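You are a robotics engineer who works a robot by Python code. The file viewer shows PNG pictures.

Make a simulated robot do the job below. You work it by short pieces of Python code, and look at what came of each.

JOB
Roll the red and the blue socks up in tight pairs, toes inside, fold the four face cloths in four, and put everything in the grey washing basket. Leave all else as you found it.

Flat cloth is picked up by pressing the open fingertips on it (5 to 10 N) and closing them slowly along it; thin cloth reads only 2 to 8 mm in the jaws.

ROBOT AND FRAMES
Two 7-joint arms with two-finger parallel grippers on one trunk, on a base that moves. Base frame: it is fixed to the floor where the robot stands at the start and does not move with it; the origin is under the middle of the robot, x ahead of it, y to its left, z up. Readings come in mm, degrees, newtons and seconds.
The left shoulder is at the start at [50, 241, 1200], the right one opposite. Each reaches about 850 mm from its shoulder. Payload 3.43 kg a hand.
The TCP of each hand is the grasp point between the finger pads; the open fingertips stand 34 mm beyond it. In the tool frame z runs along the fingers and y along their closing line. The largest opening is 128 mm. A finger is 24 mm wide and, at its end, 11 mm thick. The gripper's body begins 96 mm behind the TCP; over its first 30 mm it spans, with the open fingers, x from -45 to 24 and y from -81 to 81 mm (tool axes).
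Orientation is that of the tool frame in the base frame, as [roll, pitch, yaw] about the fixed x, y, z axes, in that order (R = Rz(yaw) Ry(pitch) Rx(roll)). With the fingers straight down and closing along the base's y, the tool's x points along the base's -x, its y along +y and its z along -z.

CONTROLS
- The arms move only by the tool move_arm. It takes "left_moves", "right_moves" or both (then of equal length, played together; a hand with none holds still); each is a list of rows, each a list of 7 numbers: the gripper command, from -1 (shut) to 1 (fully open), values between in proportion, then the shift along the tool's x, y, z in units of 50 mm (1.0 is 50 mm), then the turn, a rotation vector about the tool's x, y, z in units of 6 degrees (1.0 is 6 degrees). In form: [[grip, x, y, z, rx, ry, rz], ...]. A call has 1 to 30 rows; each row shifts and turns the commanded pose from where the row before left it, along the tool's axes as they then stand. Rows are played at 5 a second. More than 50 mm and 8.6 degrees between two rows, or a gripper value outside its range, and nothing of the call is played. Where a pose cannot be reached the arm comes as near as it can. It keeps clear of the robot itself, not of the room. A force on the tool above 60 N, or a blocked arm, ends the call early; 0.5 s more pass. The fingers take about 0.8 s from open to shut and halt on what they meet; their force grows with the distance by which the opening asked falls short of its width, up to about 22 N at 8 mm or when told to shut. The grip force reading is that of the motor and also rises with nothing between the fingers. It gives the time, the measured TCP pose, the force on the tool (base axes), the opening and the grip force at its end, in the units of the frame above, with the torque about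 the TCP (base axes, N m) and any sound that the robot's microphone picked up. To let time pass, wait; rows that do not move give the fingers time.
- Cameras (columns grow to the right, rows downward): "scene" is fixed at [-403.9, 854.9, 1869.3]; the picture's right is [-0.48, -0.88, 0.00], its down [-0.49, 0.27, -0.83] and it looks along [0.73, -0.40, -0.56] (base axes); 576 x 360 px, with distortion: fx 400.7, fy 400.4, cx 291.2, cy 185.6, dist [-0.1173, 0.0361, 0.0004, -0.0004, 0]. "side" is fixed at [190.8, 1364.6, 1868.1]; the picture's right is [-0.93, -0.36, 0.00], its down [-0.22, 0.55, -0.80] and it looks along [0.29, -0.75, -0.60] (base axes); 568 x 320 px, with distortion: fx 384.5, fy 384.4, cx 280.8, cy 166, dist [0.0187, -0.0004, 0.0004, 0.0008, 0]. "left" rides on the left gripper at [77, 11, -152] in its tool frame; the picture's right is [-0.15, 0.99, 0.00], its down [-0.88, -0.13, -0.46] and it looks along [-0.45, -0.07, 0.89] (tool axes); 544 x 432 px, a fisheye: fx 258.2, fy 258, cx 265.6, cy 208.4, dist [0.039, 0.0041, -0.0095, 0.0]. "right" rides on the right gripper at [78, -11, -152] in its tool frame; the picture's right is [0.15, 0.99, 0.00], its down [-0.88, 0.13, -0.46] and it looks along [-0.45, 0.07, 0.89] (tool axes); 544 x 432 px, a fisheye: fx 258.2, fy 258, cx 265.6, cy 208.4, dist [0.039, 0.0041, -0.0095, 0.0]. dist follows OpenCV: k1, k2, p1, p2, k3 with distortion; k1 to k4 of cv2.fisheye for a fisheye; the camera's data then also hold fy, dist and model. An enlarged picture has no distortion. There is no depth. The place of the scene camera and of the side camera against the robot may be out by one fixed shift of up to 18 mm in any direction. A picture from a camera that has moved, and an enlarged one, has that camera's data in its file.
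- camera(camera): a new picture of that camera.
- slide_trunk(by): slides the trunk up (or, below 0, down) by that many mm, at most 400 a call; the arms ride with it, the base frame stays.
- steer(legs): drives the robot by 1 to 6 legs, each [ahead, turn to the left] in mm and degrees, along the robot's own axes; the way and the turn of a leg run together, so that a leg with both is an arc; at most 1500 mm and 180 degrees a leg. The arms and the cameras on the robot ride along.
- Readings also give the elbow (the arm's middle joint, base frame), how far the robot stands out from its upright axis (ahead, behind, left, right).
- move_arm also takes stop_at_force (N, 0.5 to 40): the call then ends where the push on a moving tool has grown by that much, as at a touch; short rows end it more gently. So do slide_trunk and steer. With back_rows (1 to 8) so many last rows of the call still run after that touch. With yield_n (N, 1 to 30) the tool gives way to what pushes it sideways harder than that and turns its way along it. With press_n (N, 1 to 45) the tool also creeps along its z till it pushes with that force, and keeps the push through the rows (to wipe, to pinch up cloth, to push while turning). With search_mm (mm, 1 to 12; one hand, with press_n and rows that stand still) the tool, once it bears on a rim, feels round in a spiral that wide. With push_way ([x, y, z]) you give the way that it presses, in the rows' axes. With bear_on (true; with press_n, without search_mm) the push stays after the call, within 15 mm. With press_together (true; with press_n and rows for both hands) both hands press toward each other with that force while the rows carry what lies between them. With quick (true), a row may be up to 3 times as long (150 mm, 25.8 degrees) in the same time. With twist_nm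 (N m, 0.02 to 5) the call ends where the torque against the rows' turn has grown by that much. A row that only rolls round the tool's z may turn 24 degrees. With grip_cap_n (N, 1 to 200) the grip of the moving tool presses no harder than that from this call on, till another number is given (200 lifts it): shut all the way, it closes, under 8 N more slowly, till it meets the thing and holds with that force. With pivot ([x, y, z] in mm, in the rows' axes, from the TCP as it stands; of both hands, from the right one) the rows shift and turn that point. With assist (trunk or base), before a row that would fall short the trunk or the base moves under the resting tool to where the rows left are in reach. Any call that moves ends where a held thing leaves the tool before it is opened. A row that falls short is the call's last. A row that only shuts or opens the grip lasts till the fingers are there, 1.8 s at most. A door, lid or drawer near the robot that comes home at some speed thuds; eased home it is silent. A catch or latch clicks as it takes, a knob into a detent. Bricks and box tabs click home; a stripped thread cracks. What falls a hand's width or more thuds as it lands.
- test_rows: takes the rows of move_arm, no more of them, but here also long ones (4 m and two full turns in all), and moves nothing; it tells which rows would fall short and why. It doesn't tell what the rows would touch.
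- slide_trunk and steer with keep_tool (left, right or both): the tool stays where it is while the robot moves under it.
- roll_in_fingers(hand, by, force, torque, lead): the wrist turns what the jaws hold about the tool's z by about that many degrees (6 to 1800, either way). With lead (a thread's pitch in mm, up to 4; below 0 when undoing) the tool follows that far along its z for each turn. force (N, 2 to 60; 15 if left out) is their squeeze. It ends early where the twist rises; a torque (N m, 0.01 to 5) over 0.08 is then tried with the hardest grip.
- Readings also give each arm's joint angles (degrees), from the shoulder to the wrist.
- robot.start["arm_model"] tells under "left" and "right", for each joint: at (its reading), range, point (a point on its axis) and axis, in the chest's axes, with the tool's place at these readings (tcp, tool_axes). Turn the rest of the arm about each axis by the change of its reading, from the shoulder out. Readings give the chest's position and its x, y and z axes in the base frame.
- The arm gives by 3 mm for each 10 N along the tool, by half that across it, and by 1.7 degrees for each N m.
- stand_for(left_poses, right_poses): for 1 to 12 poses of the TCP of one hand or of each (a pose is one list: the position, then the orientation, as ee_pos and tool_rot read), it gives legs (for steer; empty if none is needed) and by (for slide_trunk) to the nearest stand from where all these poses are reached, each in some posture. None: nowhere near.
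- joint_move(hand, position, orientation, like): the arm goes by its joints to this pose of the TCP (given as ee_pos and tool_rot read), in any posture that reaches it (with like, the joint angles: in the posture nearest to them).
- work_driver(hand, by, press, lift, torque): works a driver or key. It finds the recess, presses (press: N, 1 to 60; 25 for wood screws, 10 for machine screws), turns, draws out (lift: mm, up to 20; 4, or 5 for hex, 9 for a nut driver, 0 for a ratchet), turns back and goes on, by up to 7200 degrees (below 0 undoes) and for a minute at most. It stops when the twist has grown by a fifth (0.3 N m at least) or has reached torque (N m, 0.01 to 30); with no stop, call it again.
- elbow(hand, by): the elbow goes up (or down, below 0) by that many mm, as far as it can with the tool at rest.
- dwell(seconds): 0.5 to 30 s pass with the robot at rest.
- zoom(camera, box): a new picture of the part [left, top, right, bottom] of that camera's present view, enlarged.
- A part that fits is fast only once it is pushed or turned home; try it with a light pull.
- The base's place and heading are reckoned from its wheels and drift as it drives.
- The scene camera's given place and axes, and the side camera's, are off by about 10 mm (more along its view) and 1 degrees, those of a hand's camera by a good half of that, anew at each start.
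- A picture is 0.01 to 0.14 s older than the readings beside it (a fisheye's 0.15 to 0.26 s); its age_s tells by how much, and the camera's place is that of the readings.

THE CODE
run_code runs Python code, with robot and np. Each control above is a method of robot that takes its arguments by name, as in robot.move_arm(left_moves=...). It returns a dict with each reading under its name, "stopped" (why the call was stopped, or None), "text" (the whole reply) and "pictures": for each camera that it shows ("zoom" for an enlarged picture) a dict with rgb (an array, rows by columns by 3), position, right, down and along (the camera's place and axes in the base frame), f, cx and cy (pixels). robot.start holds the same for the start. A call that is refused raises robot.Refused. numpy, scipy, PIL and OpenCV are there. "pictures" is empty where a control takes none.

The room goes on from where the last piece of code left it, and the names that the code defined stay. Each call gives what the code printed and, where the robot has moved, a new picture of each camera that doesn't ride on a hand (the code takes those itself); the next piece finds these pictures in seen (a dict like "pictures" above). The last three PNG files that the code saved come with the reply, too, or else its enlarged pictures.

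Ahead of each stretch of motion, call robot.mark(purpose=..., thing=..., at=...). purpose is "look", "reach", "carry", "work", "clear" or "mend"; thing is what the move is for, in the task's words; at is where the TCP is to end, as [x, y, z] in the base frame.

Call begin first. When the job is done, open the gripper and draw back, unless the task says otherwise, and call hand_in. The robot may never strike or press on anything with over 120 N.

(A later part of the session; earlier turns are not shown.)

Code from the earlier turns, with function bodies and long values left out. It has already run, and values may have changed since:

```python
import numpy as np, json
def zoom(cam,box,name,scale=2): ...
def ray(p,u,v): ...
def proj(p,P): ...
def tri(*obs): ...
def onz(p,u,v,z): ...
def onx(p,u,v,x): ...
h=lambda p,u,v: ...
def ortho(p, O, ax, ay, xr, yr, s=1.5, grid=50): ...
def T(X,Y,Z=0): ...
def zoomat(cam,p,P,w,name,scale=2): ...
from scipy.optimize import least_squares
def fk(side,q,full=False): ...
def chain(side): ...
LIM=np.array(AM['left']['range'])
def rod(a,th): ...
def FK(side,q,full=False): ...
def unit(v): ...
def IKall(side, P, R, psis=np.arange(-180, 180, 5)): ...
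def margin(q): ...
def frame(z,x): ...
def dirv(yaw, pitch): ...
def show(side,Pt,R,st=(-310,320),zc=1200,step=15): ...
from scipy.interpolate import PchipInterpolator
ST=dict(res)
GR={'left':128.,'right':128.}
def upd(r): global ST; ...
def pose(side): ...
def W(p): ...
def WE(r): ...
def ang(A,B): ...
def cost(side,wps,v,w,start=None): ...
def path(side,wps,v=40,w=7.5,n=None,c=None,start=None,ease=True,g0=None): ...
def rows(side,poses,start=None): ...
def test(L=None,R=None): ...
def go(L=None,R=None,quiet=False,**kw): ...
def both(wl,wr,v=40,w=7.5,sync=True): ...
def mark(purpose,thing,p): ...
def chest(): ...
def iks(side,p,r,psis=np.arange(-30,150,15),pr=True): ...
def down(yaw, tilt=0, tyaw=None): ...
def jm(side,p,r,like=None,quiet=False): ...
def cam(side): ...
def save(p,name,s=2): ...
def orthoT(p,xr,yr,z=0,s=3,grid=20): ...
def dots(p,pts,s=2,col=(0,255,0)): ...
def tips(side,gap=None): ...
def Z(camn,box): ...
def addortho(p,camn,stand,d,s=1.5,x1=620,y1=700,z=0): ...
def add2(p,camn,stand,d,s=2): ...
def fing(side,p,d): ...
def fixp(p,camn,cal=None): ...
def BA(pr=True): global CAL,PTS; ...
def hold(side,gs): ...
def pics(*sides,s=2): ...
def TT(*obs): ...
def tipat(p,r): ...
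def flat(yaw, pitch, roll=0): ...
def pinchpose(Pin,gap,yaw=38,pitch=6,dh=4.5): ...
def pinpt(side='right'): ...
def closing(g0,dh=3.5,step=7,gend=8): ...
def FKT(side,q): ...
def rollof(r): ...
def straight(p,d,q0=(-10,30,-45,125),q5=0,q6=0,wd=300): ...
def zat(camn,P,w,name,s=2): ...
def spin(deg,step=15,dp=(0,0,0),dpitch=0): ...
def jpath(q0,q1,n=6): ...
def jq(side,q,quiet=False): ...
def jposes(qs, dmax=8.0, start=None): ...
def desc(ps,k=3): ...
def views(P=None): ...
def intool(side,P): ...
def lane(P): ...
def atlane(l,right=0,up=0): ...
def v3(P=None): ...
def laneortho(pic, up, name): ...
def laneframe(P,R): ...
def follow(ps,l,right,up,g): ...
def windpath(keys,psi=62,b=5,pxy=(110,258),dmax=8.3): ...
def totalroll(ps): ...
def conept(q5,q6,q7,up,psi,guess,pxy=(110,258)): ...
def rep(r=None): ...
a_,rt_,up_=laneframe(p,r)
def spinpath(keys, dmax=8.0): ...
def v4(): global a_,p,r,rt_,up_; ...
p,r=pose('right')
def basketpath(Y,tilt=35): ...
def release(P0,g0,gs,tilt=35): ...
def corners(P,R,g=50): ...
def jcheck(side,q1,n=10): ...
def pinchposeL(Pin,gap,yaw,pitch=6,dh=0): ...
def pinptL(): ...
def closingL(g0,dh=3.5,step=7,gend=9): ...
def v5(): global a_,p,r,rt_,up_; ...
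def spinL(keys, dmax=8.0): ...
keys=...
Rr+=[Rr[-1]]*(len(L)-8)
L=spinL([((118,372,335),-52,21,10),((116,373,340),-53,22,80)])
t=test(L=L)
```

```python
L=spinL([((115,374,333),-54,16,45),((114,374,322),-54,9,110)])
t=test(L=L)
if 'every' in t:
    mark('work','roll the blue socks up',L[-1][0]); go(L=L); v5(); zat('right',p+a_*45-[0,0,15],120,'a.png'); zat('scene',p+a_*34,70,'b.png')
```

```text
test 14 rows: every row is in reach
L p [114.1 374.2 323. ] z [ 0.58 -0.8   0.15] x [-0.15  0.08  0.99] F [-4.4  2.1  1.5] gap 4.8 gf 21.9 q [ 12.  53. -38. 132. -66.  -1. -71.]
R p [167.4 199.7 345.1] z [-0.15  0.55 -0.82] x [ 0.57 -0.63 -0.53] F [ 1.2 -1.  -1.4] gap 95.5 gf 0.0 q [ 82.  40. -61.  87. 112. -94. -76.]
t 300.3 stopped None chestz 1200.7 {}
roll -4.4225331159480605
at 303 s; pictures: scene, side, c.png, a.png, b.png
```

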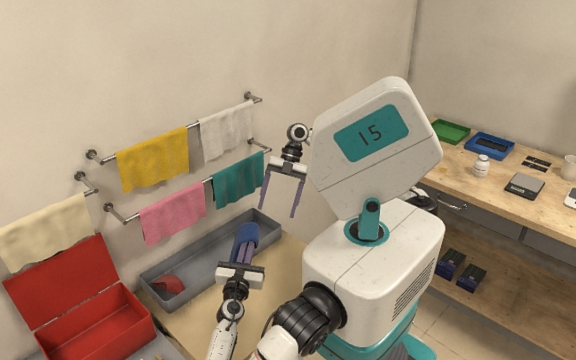

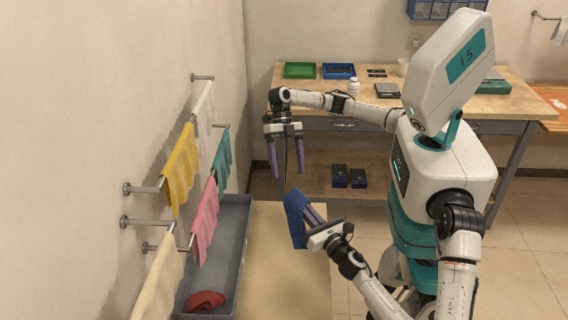

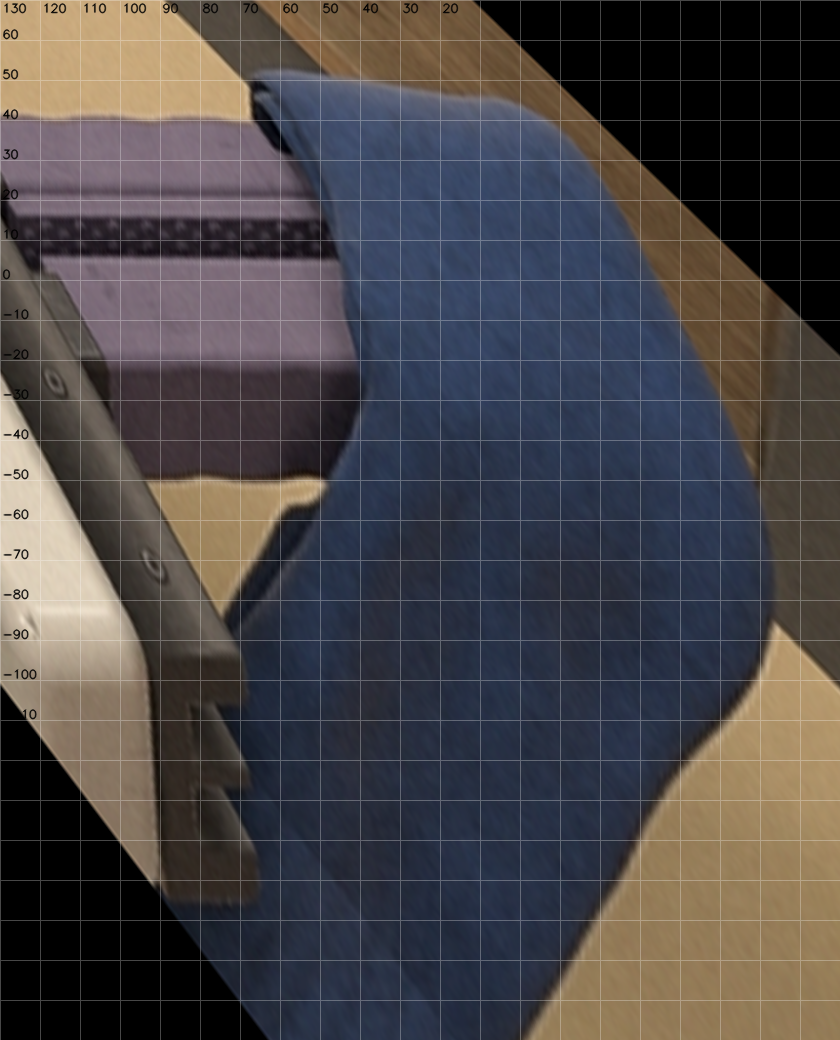

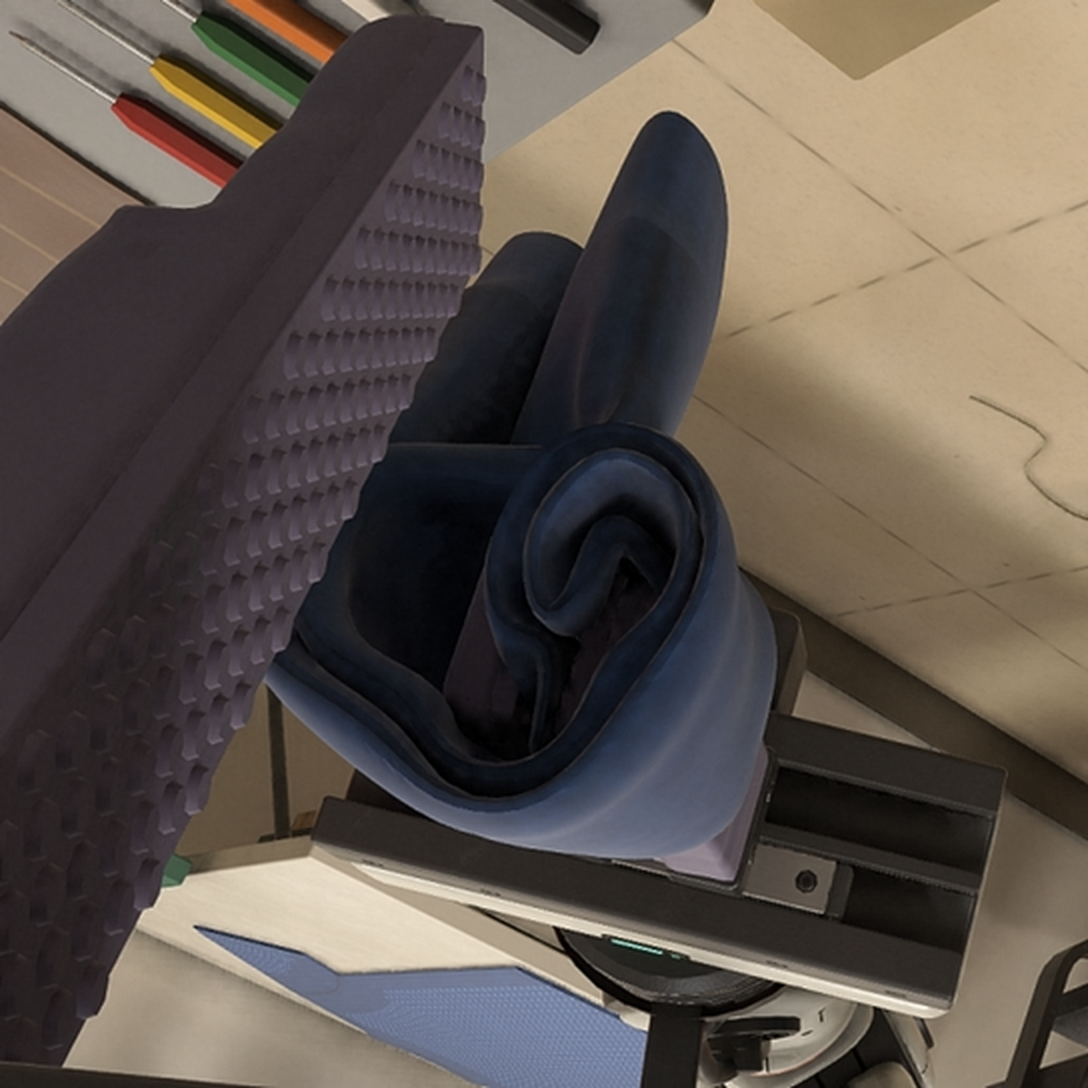

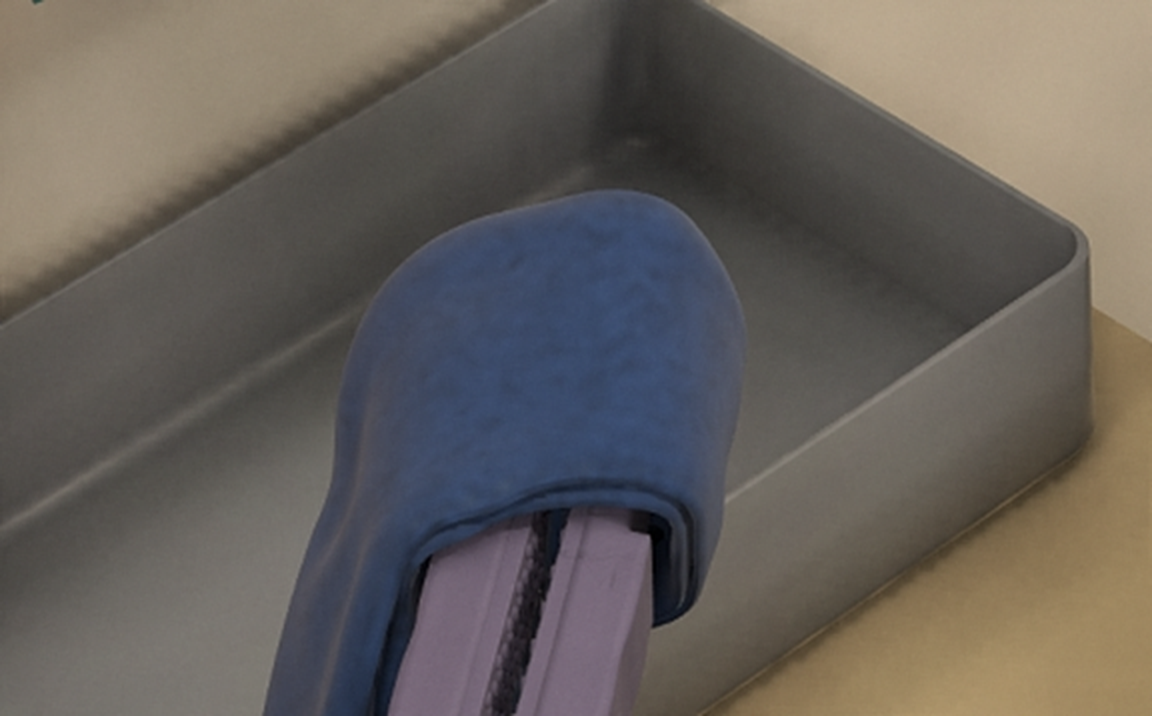

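```python
L=spinL([((113,375,300),-54,-2,25),((112,375,280),-54,-7,90)])
t=test(L=L)
if 'every' in t:
    mark('work','roll the blue socks up',L[-1][0]); go(L=L); v5(); zat('right',p+a_*45-[0,0,15],120,'a.png'); zat('scene',p+a_*34,70,'b.png')
```

```text
test 12 rows: every row is in reach
L p [112.2 374.2 280.1] z [ 0.58 -0.8  -0.12] x [-0.81 -0.58 -0.07] F [-5.3  2.2  2.1] gap 4.1 gf 22.0 q [  71.   66. -103.  134.  -49.  -20. -158.]
R p [167.4 199.7 345.1] z [-0.15  0.55 -0.82] x [ 0.57 -0.63 -0.53] F [ 1.1 -0.6 -0.7] gap 95.5 gf 0.0 q [ 82.  40. -61.  87. 112. -94. -76.]
t 308.3 stopped None chestz 1200.7 {}
roll -94.02824434484332
at 308 s; pictures: scene, side, c.png, a.png, b.png
```

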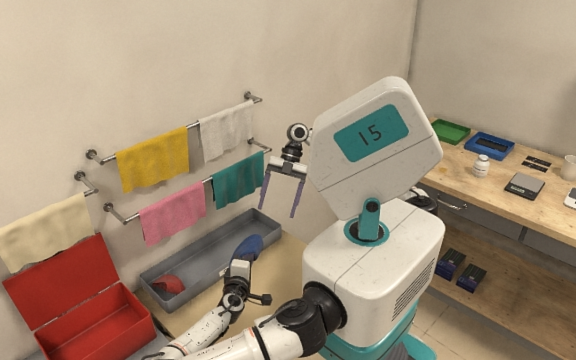

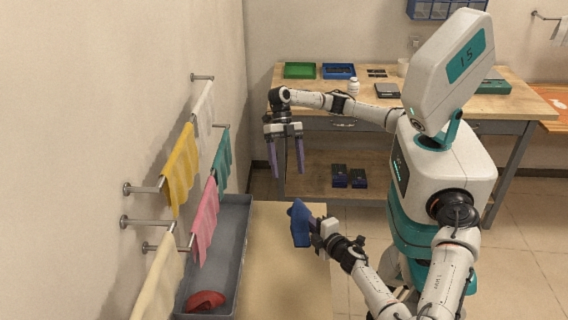

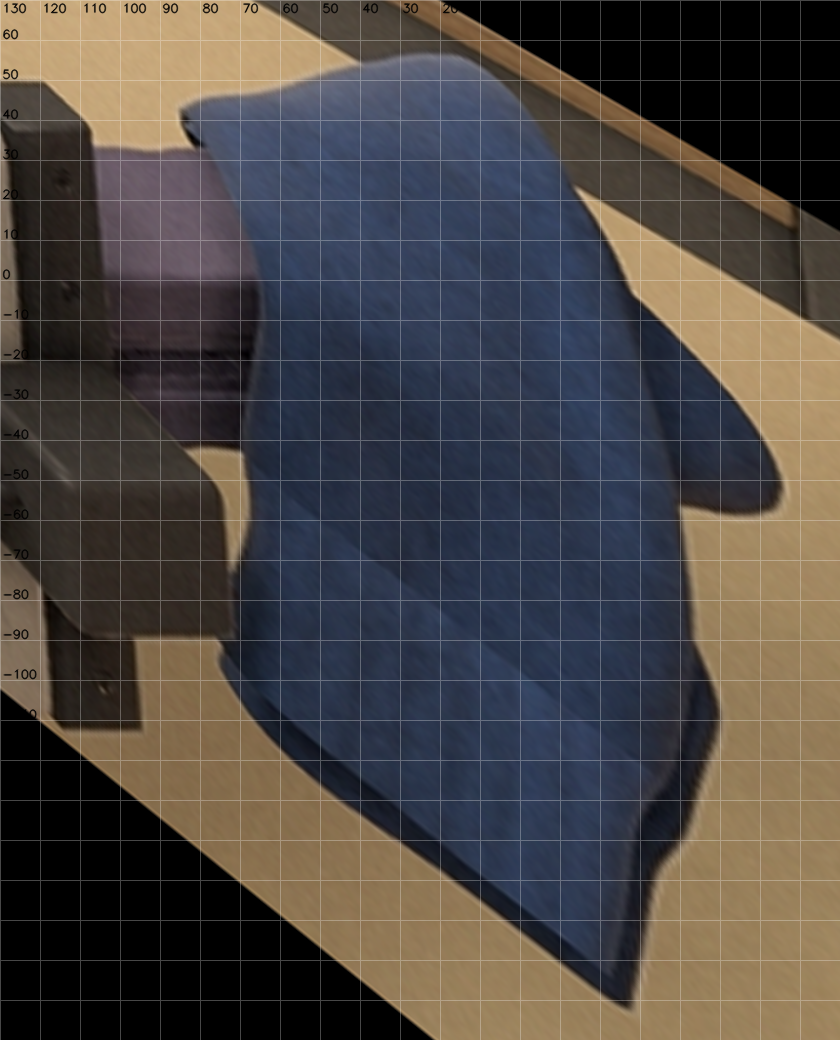

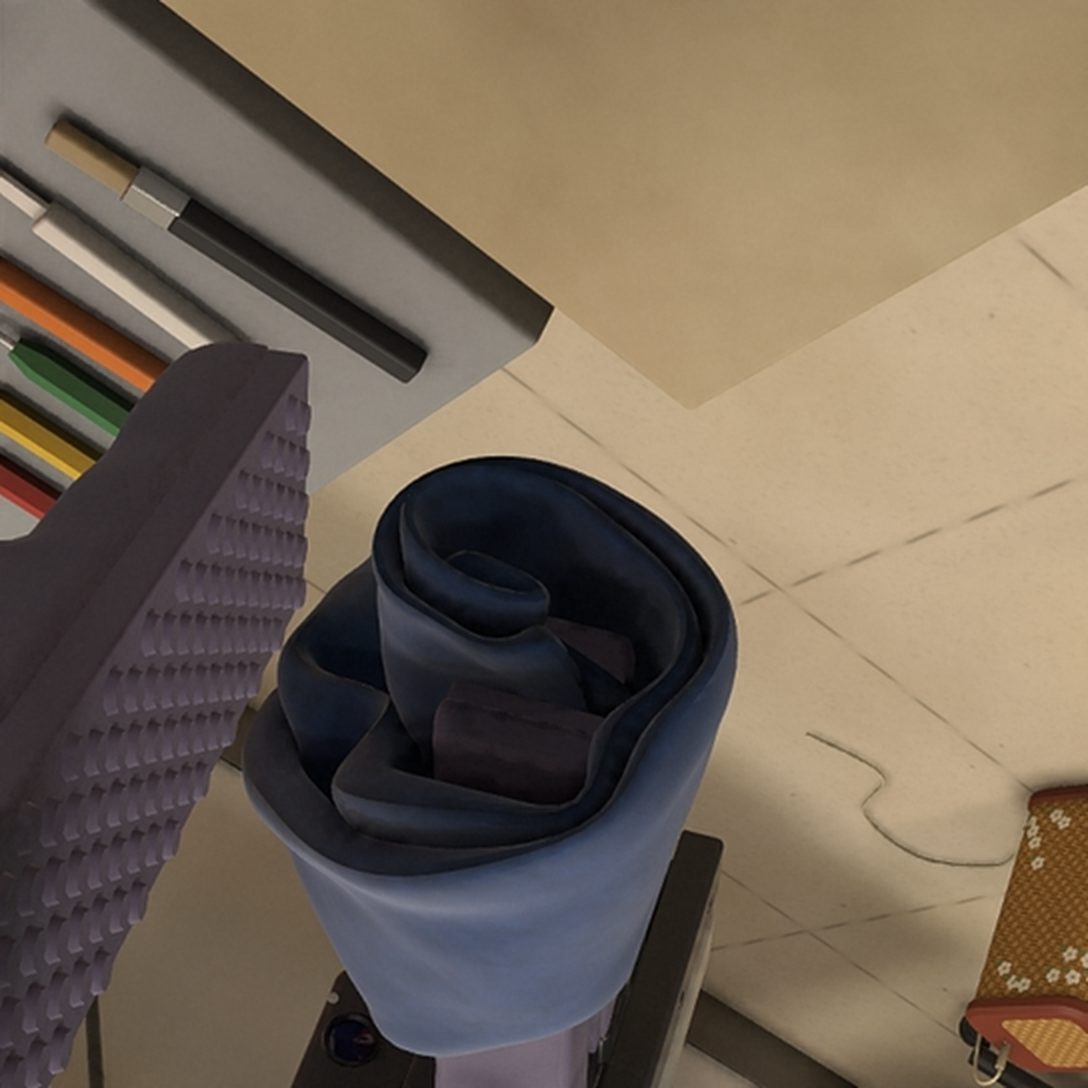

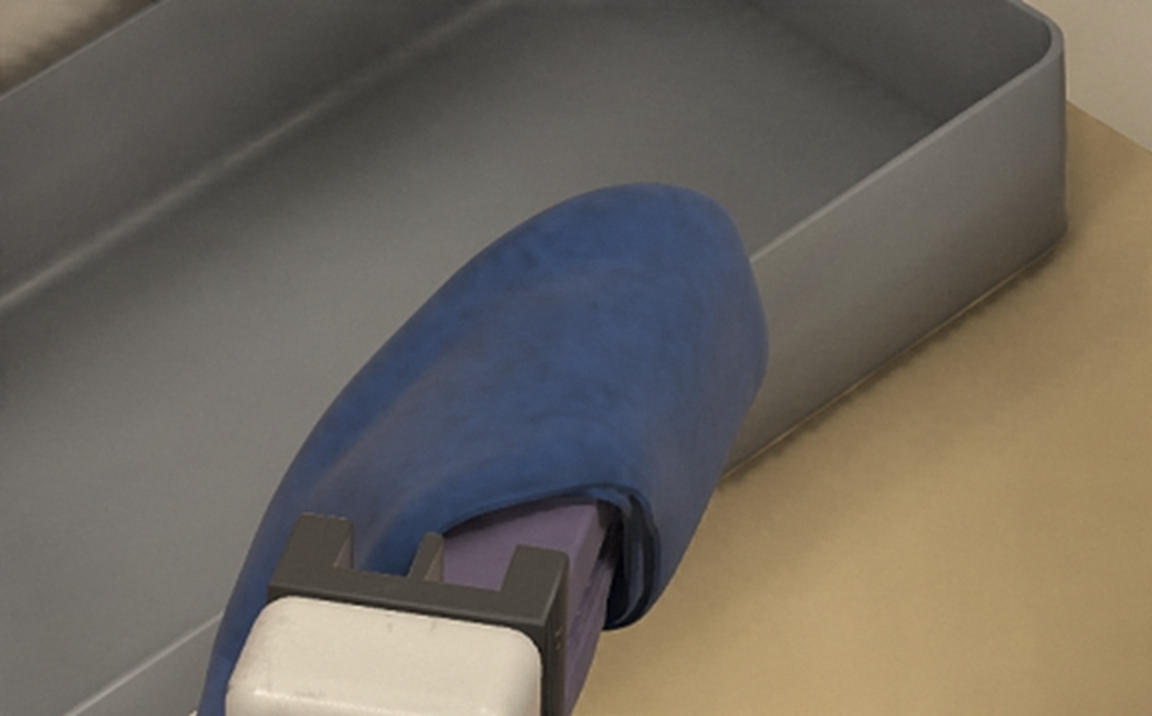

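```python
for zz,up,yw,dg in ((270,-7,-54,88),(260,-6,-54,88),(275,-3,-54,88),(285,0,-54,88),(285,0,-54,80)):
    L=spinL([((112,375,(280+zz)/2),yw,(-7+up)/2,dg/2),((112,375,zz),yw,up,dg)])
    t=test(L=L)
    if 'every' in t: break
print(zz,up,dg)
if 'every' in t:
    mark('work','roll the blue socks up',L[-1][0]); go(L=L); v5(); zat('right',p+a_*45-[0,0,15],120,'a.png'); save(Z('left',[130,30,430,330]),'b.png')
```

```text
test 11 rows: left hand would fall short: row 6, 7, 8, 9, 10, 11 (row 6: joint 3, 7 at its end (1 is at the shoulder); short by 2.0 mm and 6.0 degrees; another posture of the arm reaches the last pose; with assist the robot looks for a place from which the rows are in reach)
test 11 rows: left hand would fall short: row 6, 7, 8, 9, 10, 11 (row 6: joint 3, 7 at its end (1 is at the shoulder); short by 2.0 mm and 6.0 degrees; another posture of the arm reaches the last pose; with assist the robot looks for a place from which the rows are in reach)
test 11 rows: left hand would fall short: row 6, 7, 8, 9, 10, 11 (row 6: joint 3, 7 at its end (1 is at the shoulder); short by 1.0 mm and 4.0 degrees; another posture of the arm reaches the last pose; with assist the robot looks for a place from which the rows are in reach)
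test 11 rows: left hand would fall short: row 6, 7, 8, 9, 10, 11 (row 6: joint 3, 7 at its end (1 is at the shoulder); short by 1.0 mm and 4.0 degrees; another posture of the arm reaches the last pose; with assist the robot looks for a place from which the rows are in reach)
test 10 rows: left hand would fall short: row 6, 7, 8, 9, 10 (row 6: joint 3, 7 at its end (1 is at the shoulder); short by 2.0 mm and 3.0 degrees; another posture of the arm reaches the last pose; with assist the robot looks for a place from which the rows are in reach)
285 0 80
at 308 s; pictures: scene, side
```

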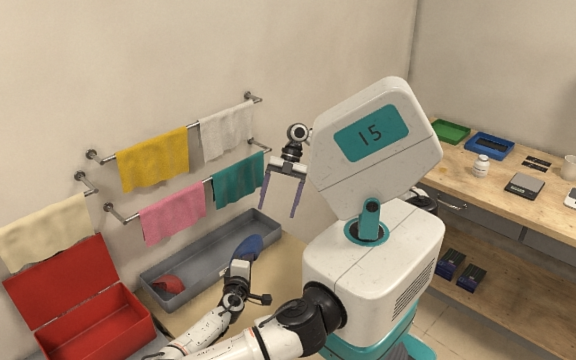

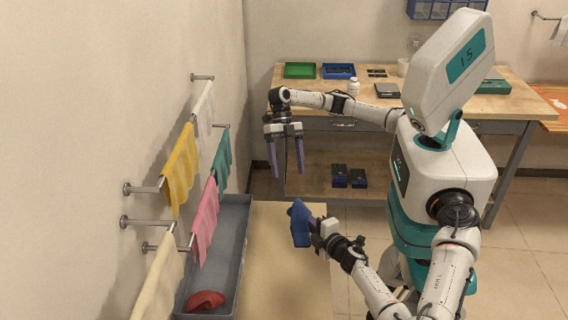

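```python
def jposesS(side,qs,dmax=8.0):
    qs=np.array(qs,float); out=[]; p,r=pose(side)
    s=np.r_[0,np.cumsum(np.abs(np.diff(qs,axis=0)).max(1))]; I=PchipInterpolator(s,qs)
    for u in np.linspace(0,s[-1],1200)[1:]:
        P,R,_=FKT(side,I(u))
        if ang(r,R)>=dmax or np.linalg.norm(P-p)>35: out.append((P,R,GR[side])); p,r=P,R
    if ang(r,R)>1: out.append((P,R,GR[side]))
    return out
def coneL(q5,q6,q7,up,guess,P0,w=0.15):
    lo=LIM[:4,0]+4; hi=np.minimum(LIM[:4,1]-4,[170,147,147,135])
    def f(x):
        P,R,_=FKT('left',list(x)+[q5,q6,q7])
        return np.r_[(np.degrees(np.arcsin(R[2,2]))-up)*5,(P-P0)*w,(x-guess[:4])*0.3]
    s=least_squares(f,np.clip(guess[:4],lo+.1,hi-.1),bounds=(lo,hi)); return np.r_[s.x,q5,q6,q7]
q0=np.array(ST['left_joint angles'])
cands={}
for name,ks in {'a':[(-65,-16,-163,-6),(-95,-10,-167,-5),(-125,-7,-168,-4)],'b':[(-65,-18,-163,-5),(-95,-15,-167,-2),(-125,-12,-168,0)],'c':[(-70,-20,-160,-3),(-100,-20,-162,2),(-130,-20,-165,5)]}.items():
    qs=[q0]
    for q5,q6,q7,up in ks: qs.append(coneL(q5,q6,q7,up,qs[-1],np.array([112,375,280.])))
    L=jposesS('left',qs); cands[name]=L; print(name,np.round(qs[-1])); desc(L,2); test(L=L)
```

```text
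a [  63.   66.  -88.  128. -125.   -7. -168.]
   [112. 376. 281.] yaw -57.0 up -6.0 roll -110.0
   [109. 374. 280.] yaw -59.0 up -6.0 roll -125.0
   [110. 372. 287.] yaw -62.0 up -5.0 roll -141.0
   [112. 371. 293.] yaw -63.0 up -5.0 roll -157.0
   [113. 367. 296.] yaw -65.0 up -5.0 roll -173.0
test 11 rows: every row is in reach
b [  61.   65.  -88.  126. -125.  -12. -168.]
   [112. 375. 281.] yaw -56.0 up -5.0 roll -110.0
   [110. 374. 283.] yaw -58.0 up -4.0 roll -125.0
   [111. 373. 289.] yaw -61.0 up -2.0 roll -141.0
   [111. 370. 293.] yaw -63.0 up -2.0 roll -157.0
   [112. 365. 299.] yaw -65.0 up -1.0 roll -173.0
test 11 rows: every row is in reach
c [  58.   64.  -89.  123. -130.  -20. -165.]
   [112. 375. 284.] yaw -56.0 up -4.0 roll -110.0
   [111. 374. 286.] yaw -58.0 up -1.0 roll -125.0
   [111. 372. 292.] yaw -60.0 up 1.0 roll -141.0
   [110. 369. 295.] yaw -63.0 up 3.0 roll -157.0
   [110. 365. 299.] yaw -66.0 up 4.0 roll -173.0
test 11 rows: every row is in reach
at 308 s; pictures: scene, side
```

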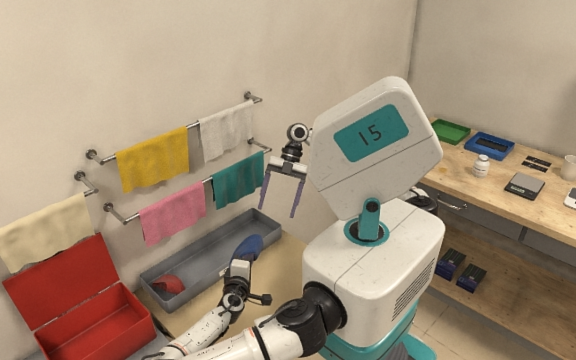

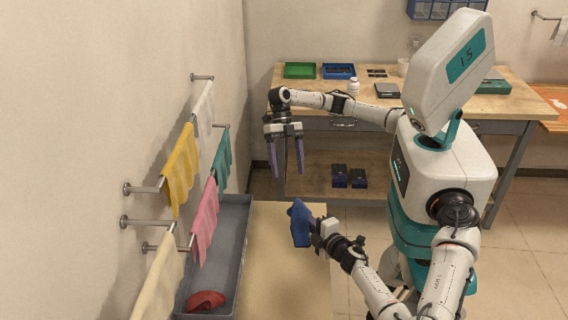

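```python
qs=[q0]
for q5,q6,q7,up in [(-65,-16,-163,-6),(-95,-10,-167,-5),(-125,-7,-168,-4),(-156,-6,-168,-2)]: qs.append(coneL(q5,q6,q7,up,qs[-1],np.array([112,375,285.])))
L=jposesS('left',qs); desc(L,2); t=test(L=L)
if 'every' not in t: L=cands['a']
mark('work','roll the blue socks up',L[-1][0]); go(L=L); v5(); zat('right',p+a_*45-[0,0,15],120,'a.png'); save(Z('left',[130,30,430,330]),'b.png')
```

```text
[112. 376. 282.] yaw -57.0 up -6.0 roll -110.0
   [108. 374. 283.] yaw -59.0 up -6.0 roll -125.0
   [109. 373. 290.] yaw -62.0 up -5.0 roll -141.0
   [112. 371. 297.] yaw -63.0 up -5.0 roll -157.0
   [112. 368. 301.] yaw -65.0 up -5.0 roll -173.0
   [114. 364. 306.] yaw -66.0 up -4.0 roll 171.0
   [116. 359. 308.] yaw -66.0 up -3.0 roll 155.0
test 15 rows: every row is in reach
L p [116.2 358.  307. ] z [ 0.4  -0.92 -0.04] x [ 0.45  0.23 -0.87] F [-5.6  1.2  1.3] gap 3.7 gf 22.1 q [  57.   64.  -80.  126. -150.   -7. -174.]
R p [167.4 199.7 345.1] z [-0.15  0.55 -0.82] x [ 0.57 -0.63 -0.53] F [ 1.7 -0.3 -1.6] gap 95.5 gf 0.1 q [ 82.  40. -61.  87. 112. -94. -76.]
t 311.9 stopped None chestz 1200.7 {}
roll 149.96680624731644
at 312 s; pictures: scene, side, c.png, a.png, b.png
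```

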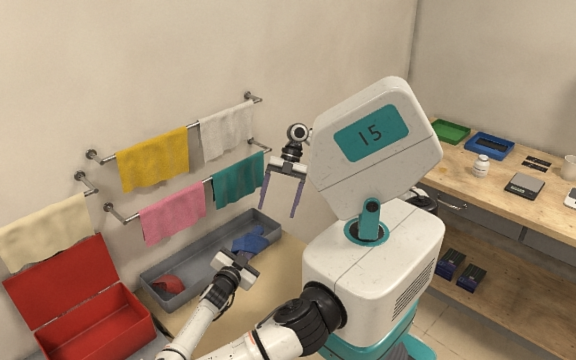

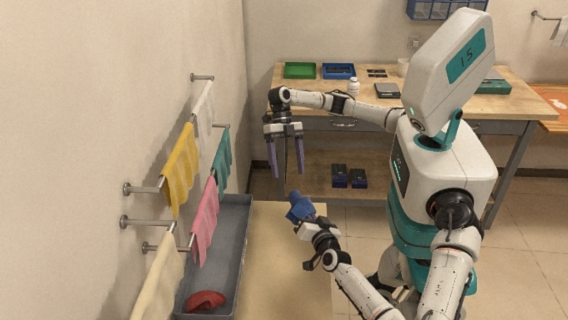

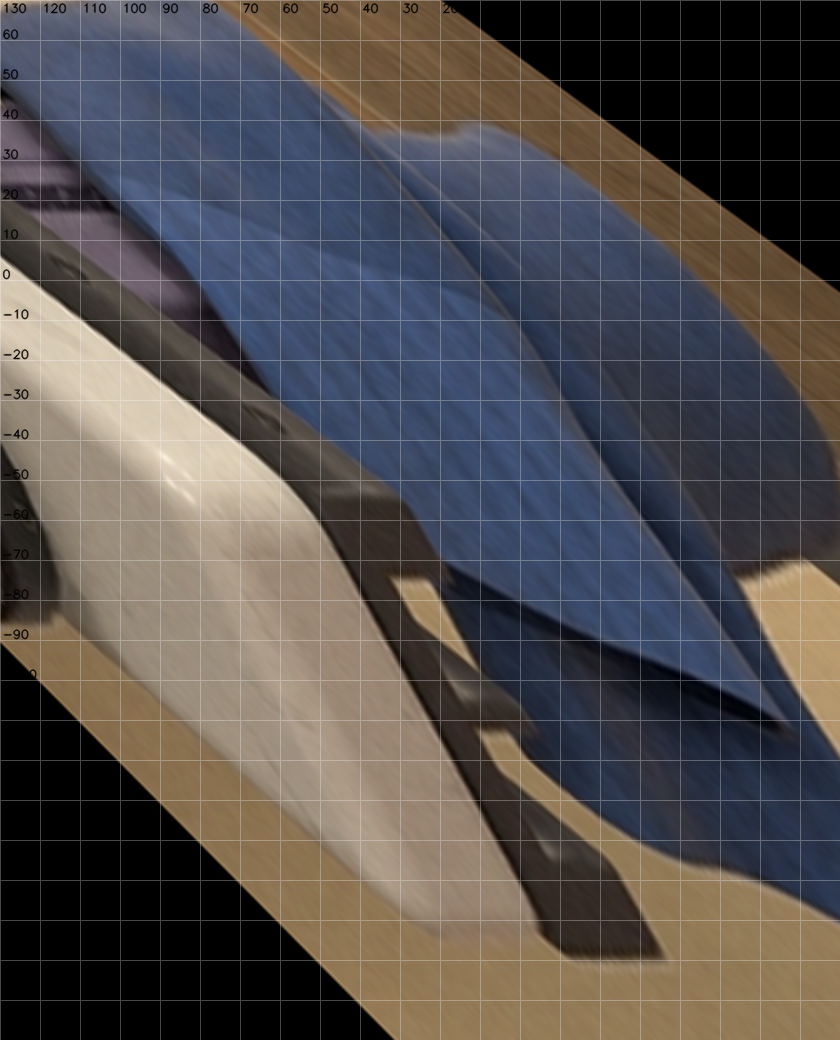

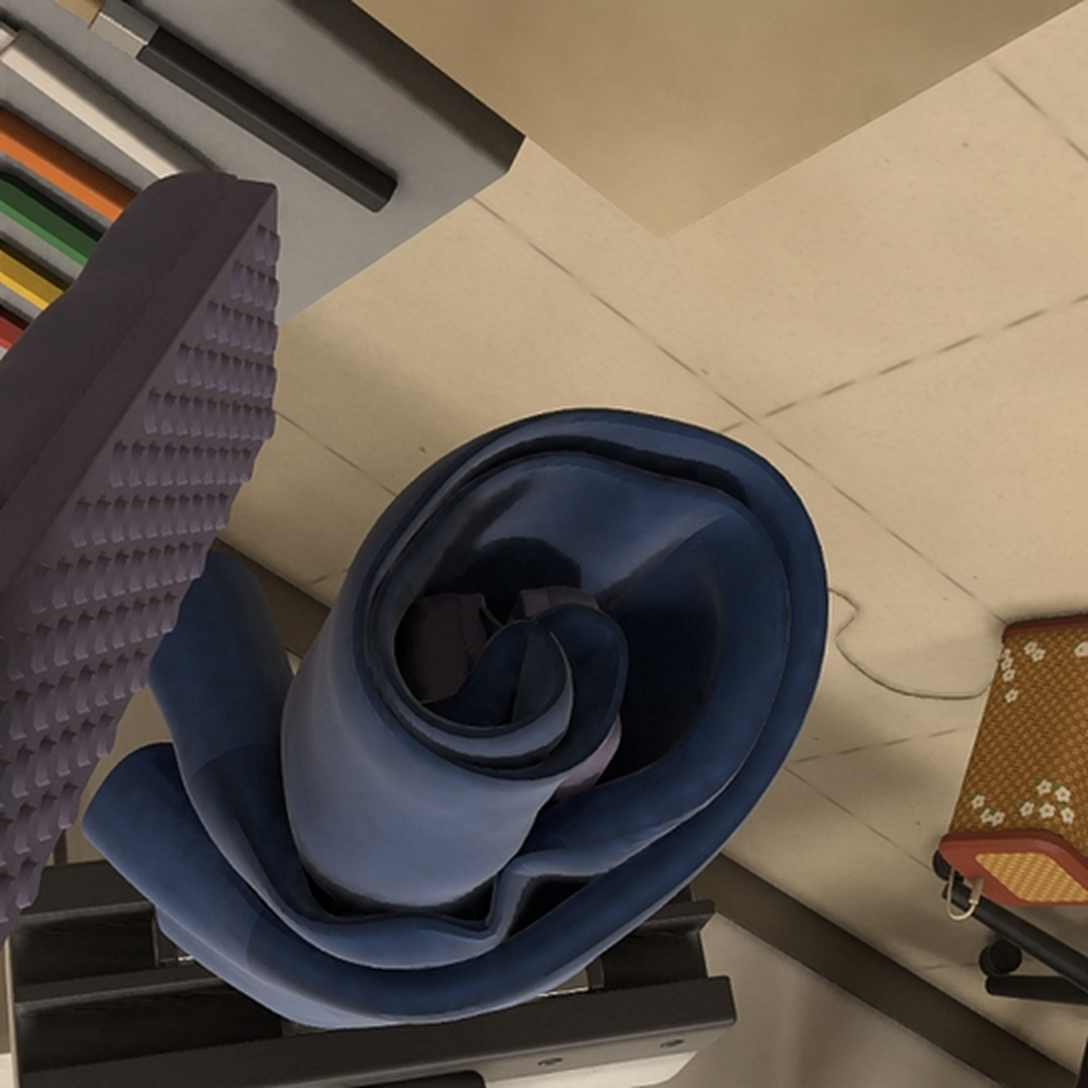

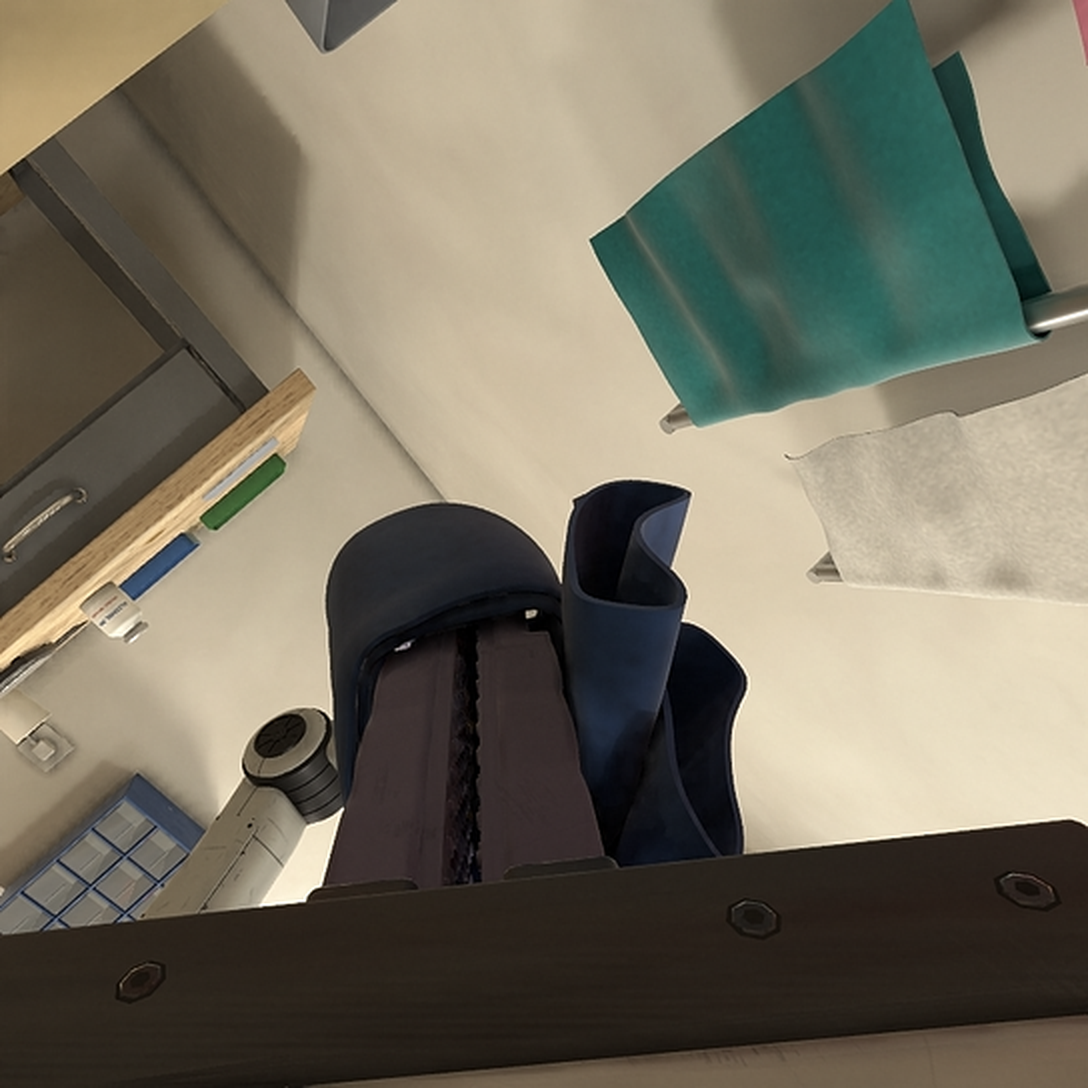

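```python
zs=zat('scene',atlane(30),70,'a.png'); laneortho(zs,0,'b.png'); zat('side',atlane(30),60,'c.png');
```

```text
at 312 s; pictures: a.png, b.png, c.png
```

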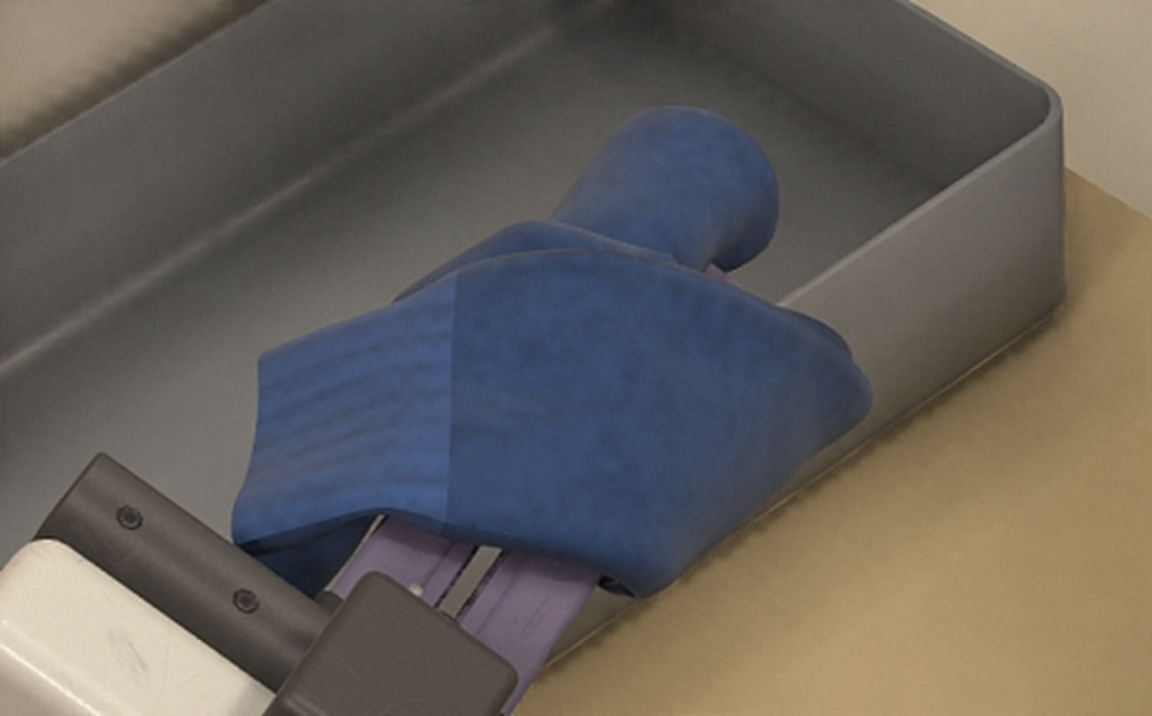

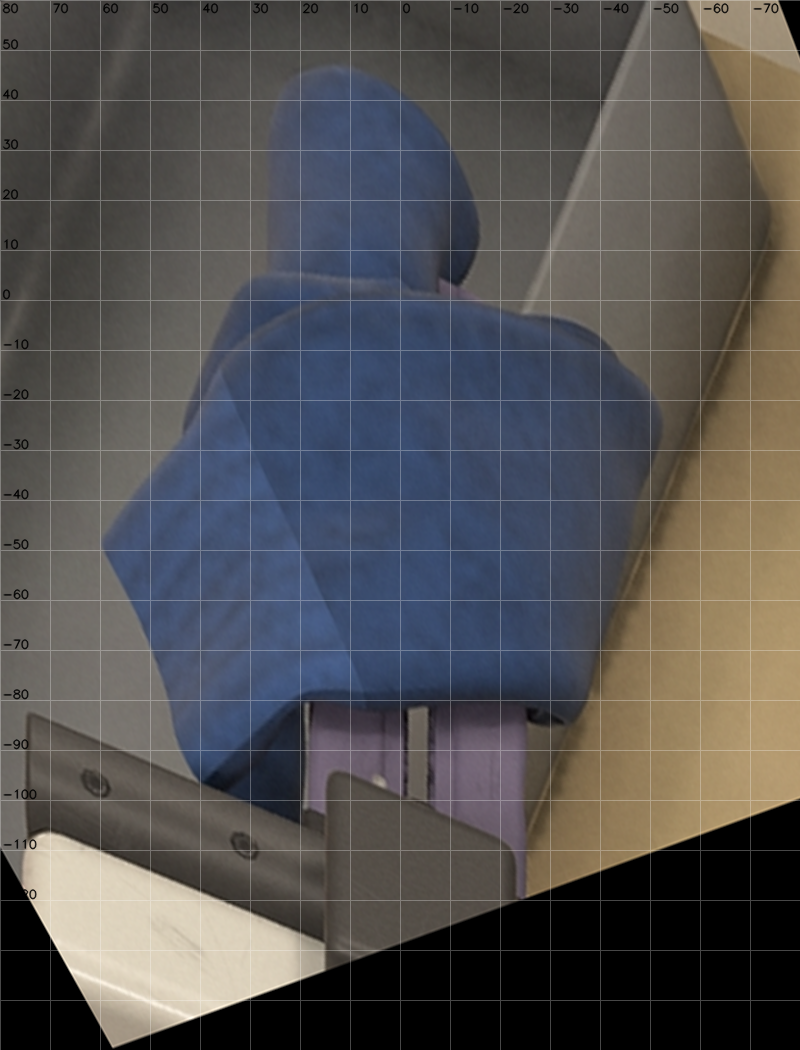

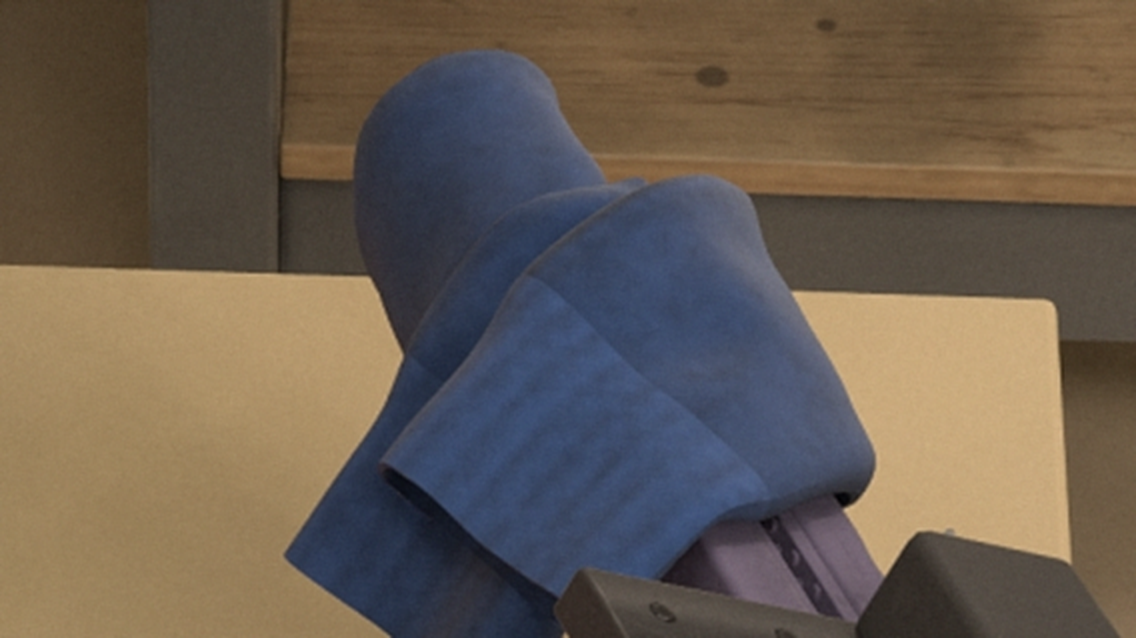

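```python
q0=np.array(ST['left_joint angles'])
qs=[q0]
for q5,q6,q7,up in [(-148,-9,-100,-1),(-146,-11,30,1),(-144,-12,160,2)]: qs.append(coneL(q5,q6,q7,up,qs[-1],np.array([116,360,300.])))
U=jposesS('left',qs,8.3); desc(U,6); print(np.round(qs[-1]))
def troll(side,ps):
    r=[rollof(pose(side)[1])]+[rollof(x[1]) for x in ps]; return np.degrees(np.unwrap(np.radians(r)))[-1]-r[0]
print(troll('left',U)); test(L=jposesS('left',qs,13))
qb=[qs[-1]]
for q5,q6,q7,up in [(-146,-8,110,-2),(-148,3,60,-14),(-150,9,10,-20),(-152,9,-80,-20),(-154,0,-168,-10)]: qb.append(coneL(q5,q6,q7,up,qb[-1],np.array([116,360,255.])))
for q in qb:
    P,R_,_=FKT('left',q); z=R_[:,2]; print(np.round(q),P.round(),round(np.degrees(np.arctan2(z[1],z[0]))),round(np.degrees(np.arcsin(z[2]))),round(rollof(R_)))
test(L=jposesS('left',qs+qb[1:],23.5))
```

```text
[116. 359. 304.] yaw -67.0 up -1.0 roll -159.0
   [116. 359. 302.] yaw -67.0 up -1.0 roll -109.0
   [116. 358. 303.] yaw -67.0 up 0.0 roll -57.0
   [116. 358. 304.] yaw -67.0 up 1.0 roll -6.0
   [116. 358. 304.] yaw -67.0 up 1.0 roll 45.0
   [116. 358. 303.] yaw -67.0 up 2.0 roll 96.0
[  51.   63.  -78.  124. -144.  -12.  160.]
343.299766579433
test 27 rows: every row is in reach
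[  51.   63.  -78.  124. -144.  -12.  160.] [116. 358. 303.] -67 2 133
[  46.   61.  -76.  123. -146.   -8.  110.] [117. 354. 264.] -65 -2 85
[  54.   64.  -83.  126. -148.    3.   60.] [114. 371. 233.] -62 -14 30
[  64.   64.  -92.  128. -150.    9.   10.] [112. 373. 226.] -61 -20 -27
[  71.   63.  -97.  129. -152.    9.  -80.] [114. 367. 238.] -62 -20 -122
[  64.   62.  -89.  126. -154.    0. -168.] [116. 352. 273.] -66 -10 151
test 29 rows: left hand would fall short: row 26, 27, 28, 29 (row 26: joint 3, 7 at its end (1 is at the shoulder); short by 6.0 mm and 15.0 degrees; another posture of the arm reaches the last pose; with assist the robot looks for a place from which the rows are in reach)
at 312 s; pictures: scene, side
```

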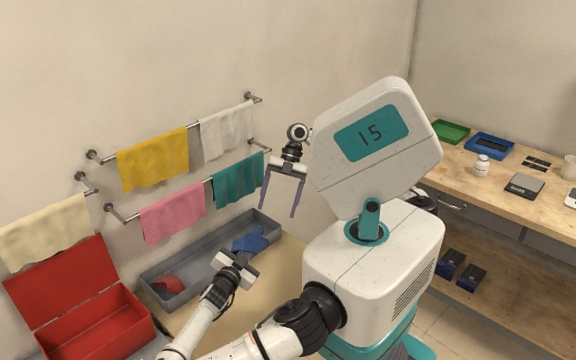

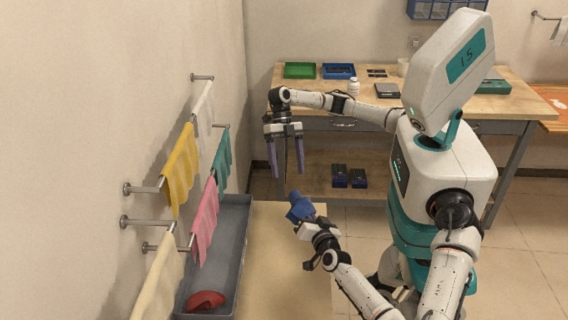

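```python
def spinS(side,deg,step=15):
    p,r=pose(side); n=int(np.ceil(abs(deg)/step))
    return [(p,r@rod([0,0,1],np.radians(-deg*i/n)),GR[side]) for i in range(1,n+1)]
L=spinS('left',345,15); t=test(L=L)
if 'every' in t:
    mark('mend','blue socks, legs wound askew',L[-1][0]); go(L=L)
    p,r=pose('left'); a_,rt_,up_=laneframe(p,r); print(rollof(r))
    zs=zat('scene',atlane(20,0,-20),90,'a.png'); zat('right',p+a_*45-[0,0,40],170,'b.png'); zat('side',atlane(20,0,-50),90,'c.png')
```

```text
test 23 rows: every row is in reach
L p [116.1 358.  307.4] z [ 0.4  -0.92 -0.04] x [ 0.64  0.31 -0.71] F [-6.   2.2  2. ] gap 3.7 gf 22.7 q [  95.   60. -124.  126. -100.  -23.  129.]
R p [167.4 199.9 344.8] z [-0.15  0.55 -0.82] x [ 0.57 -0.63 -0.53] F [ 1.7 -1.3 -1.1] gap 95.5 gf 0.1 q [ 82.  40. -61.  87. 112. -94. -76.]
t 317.2 stopped None chestz 1201.8 {}
134.94754270938503
at 318 s; pictures: scene, side, a.png, b.png, c.png
```

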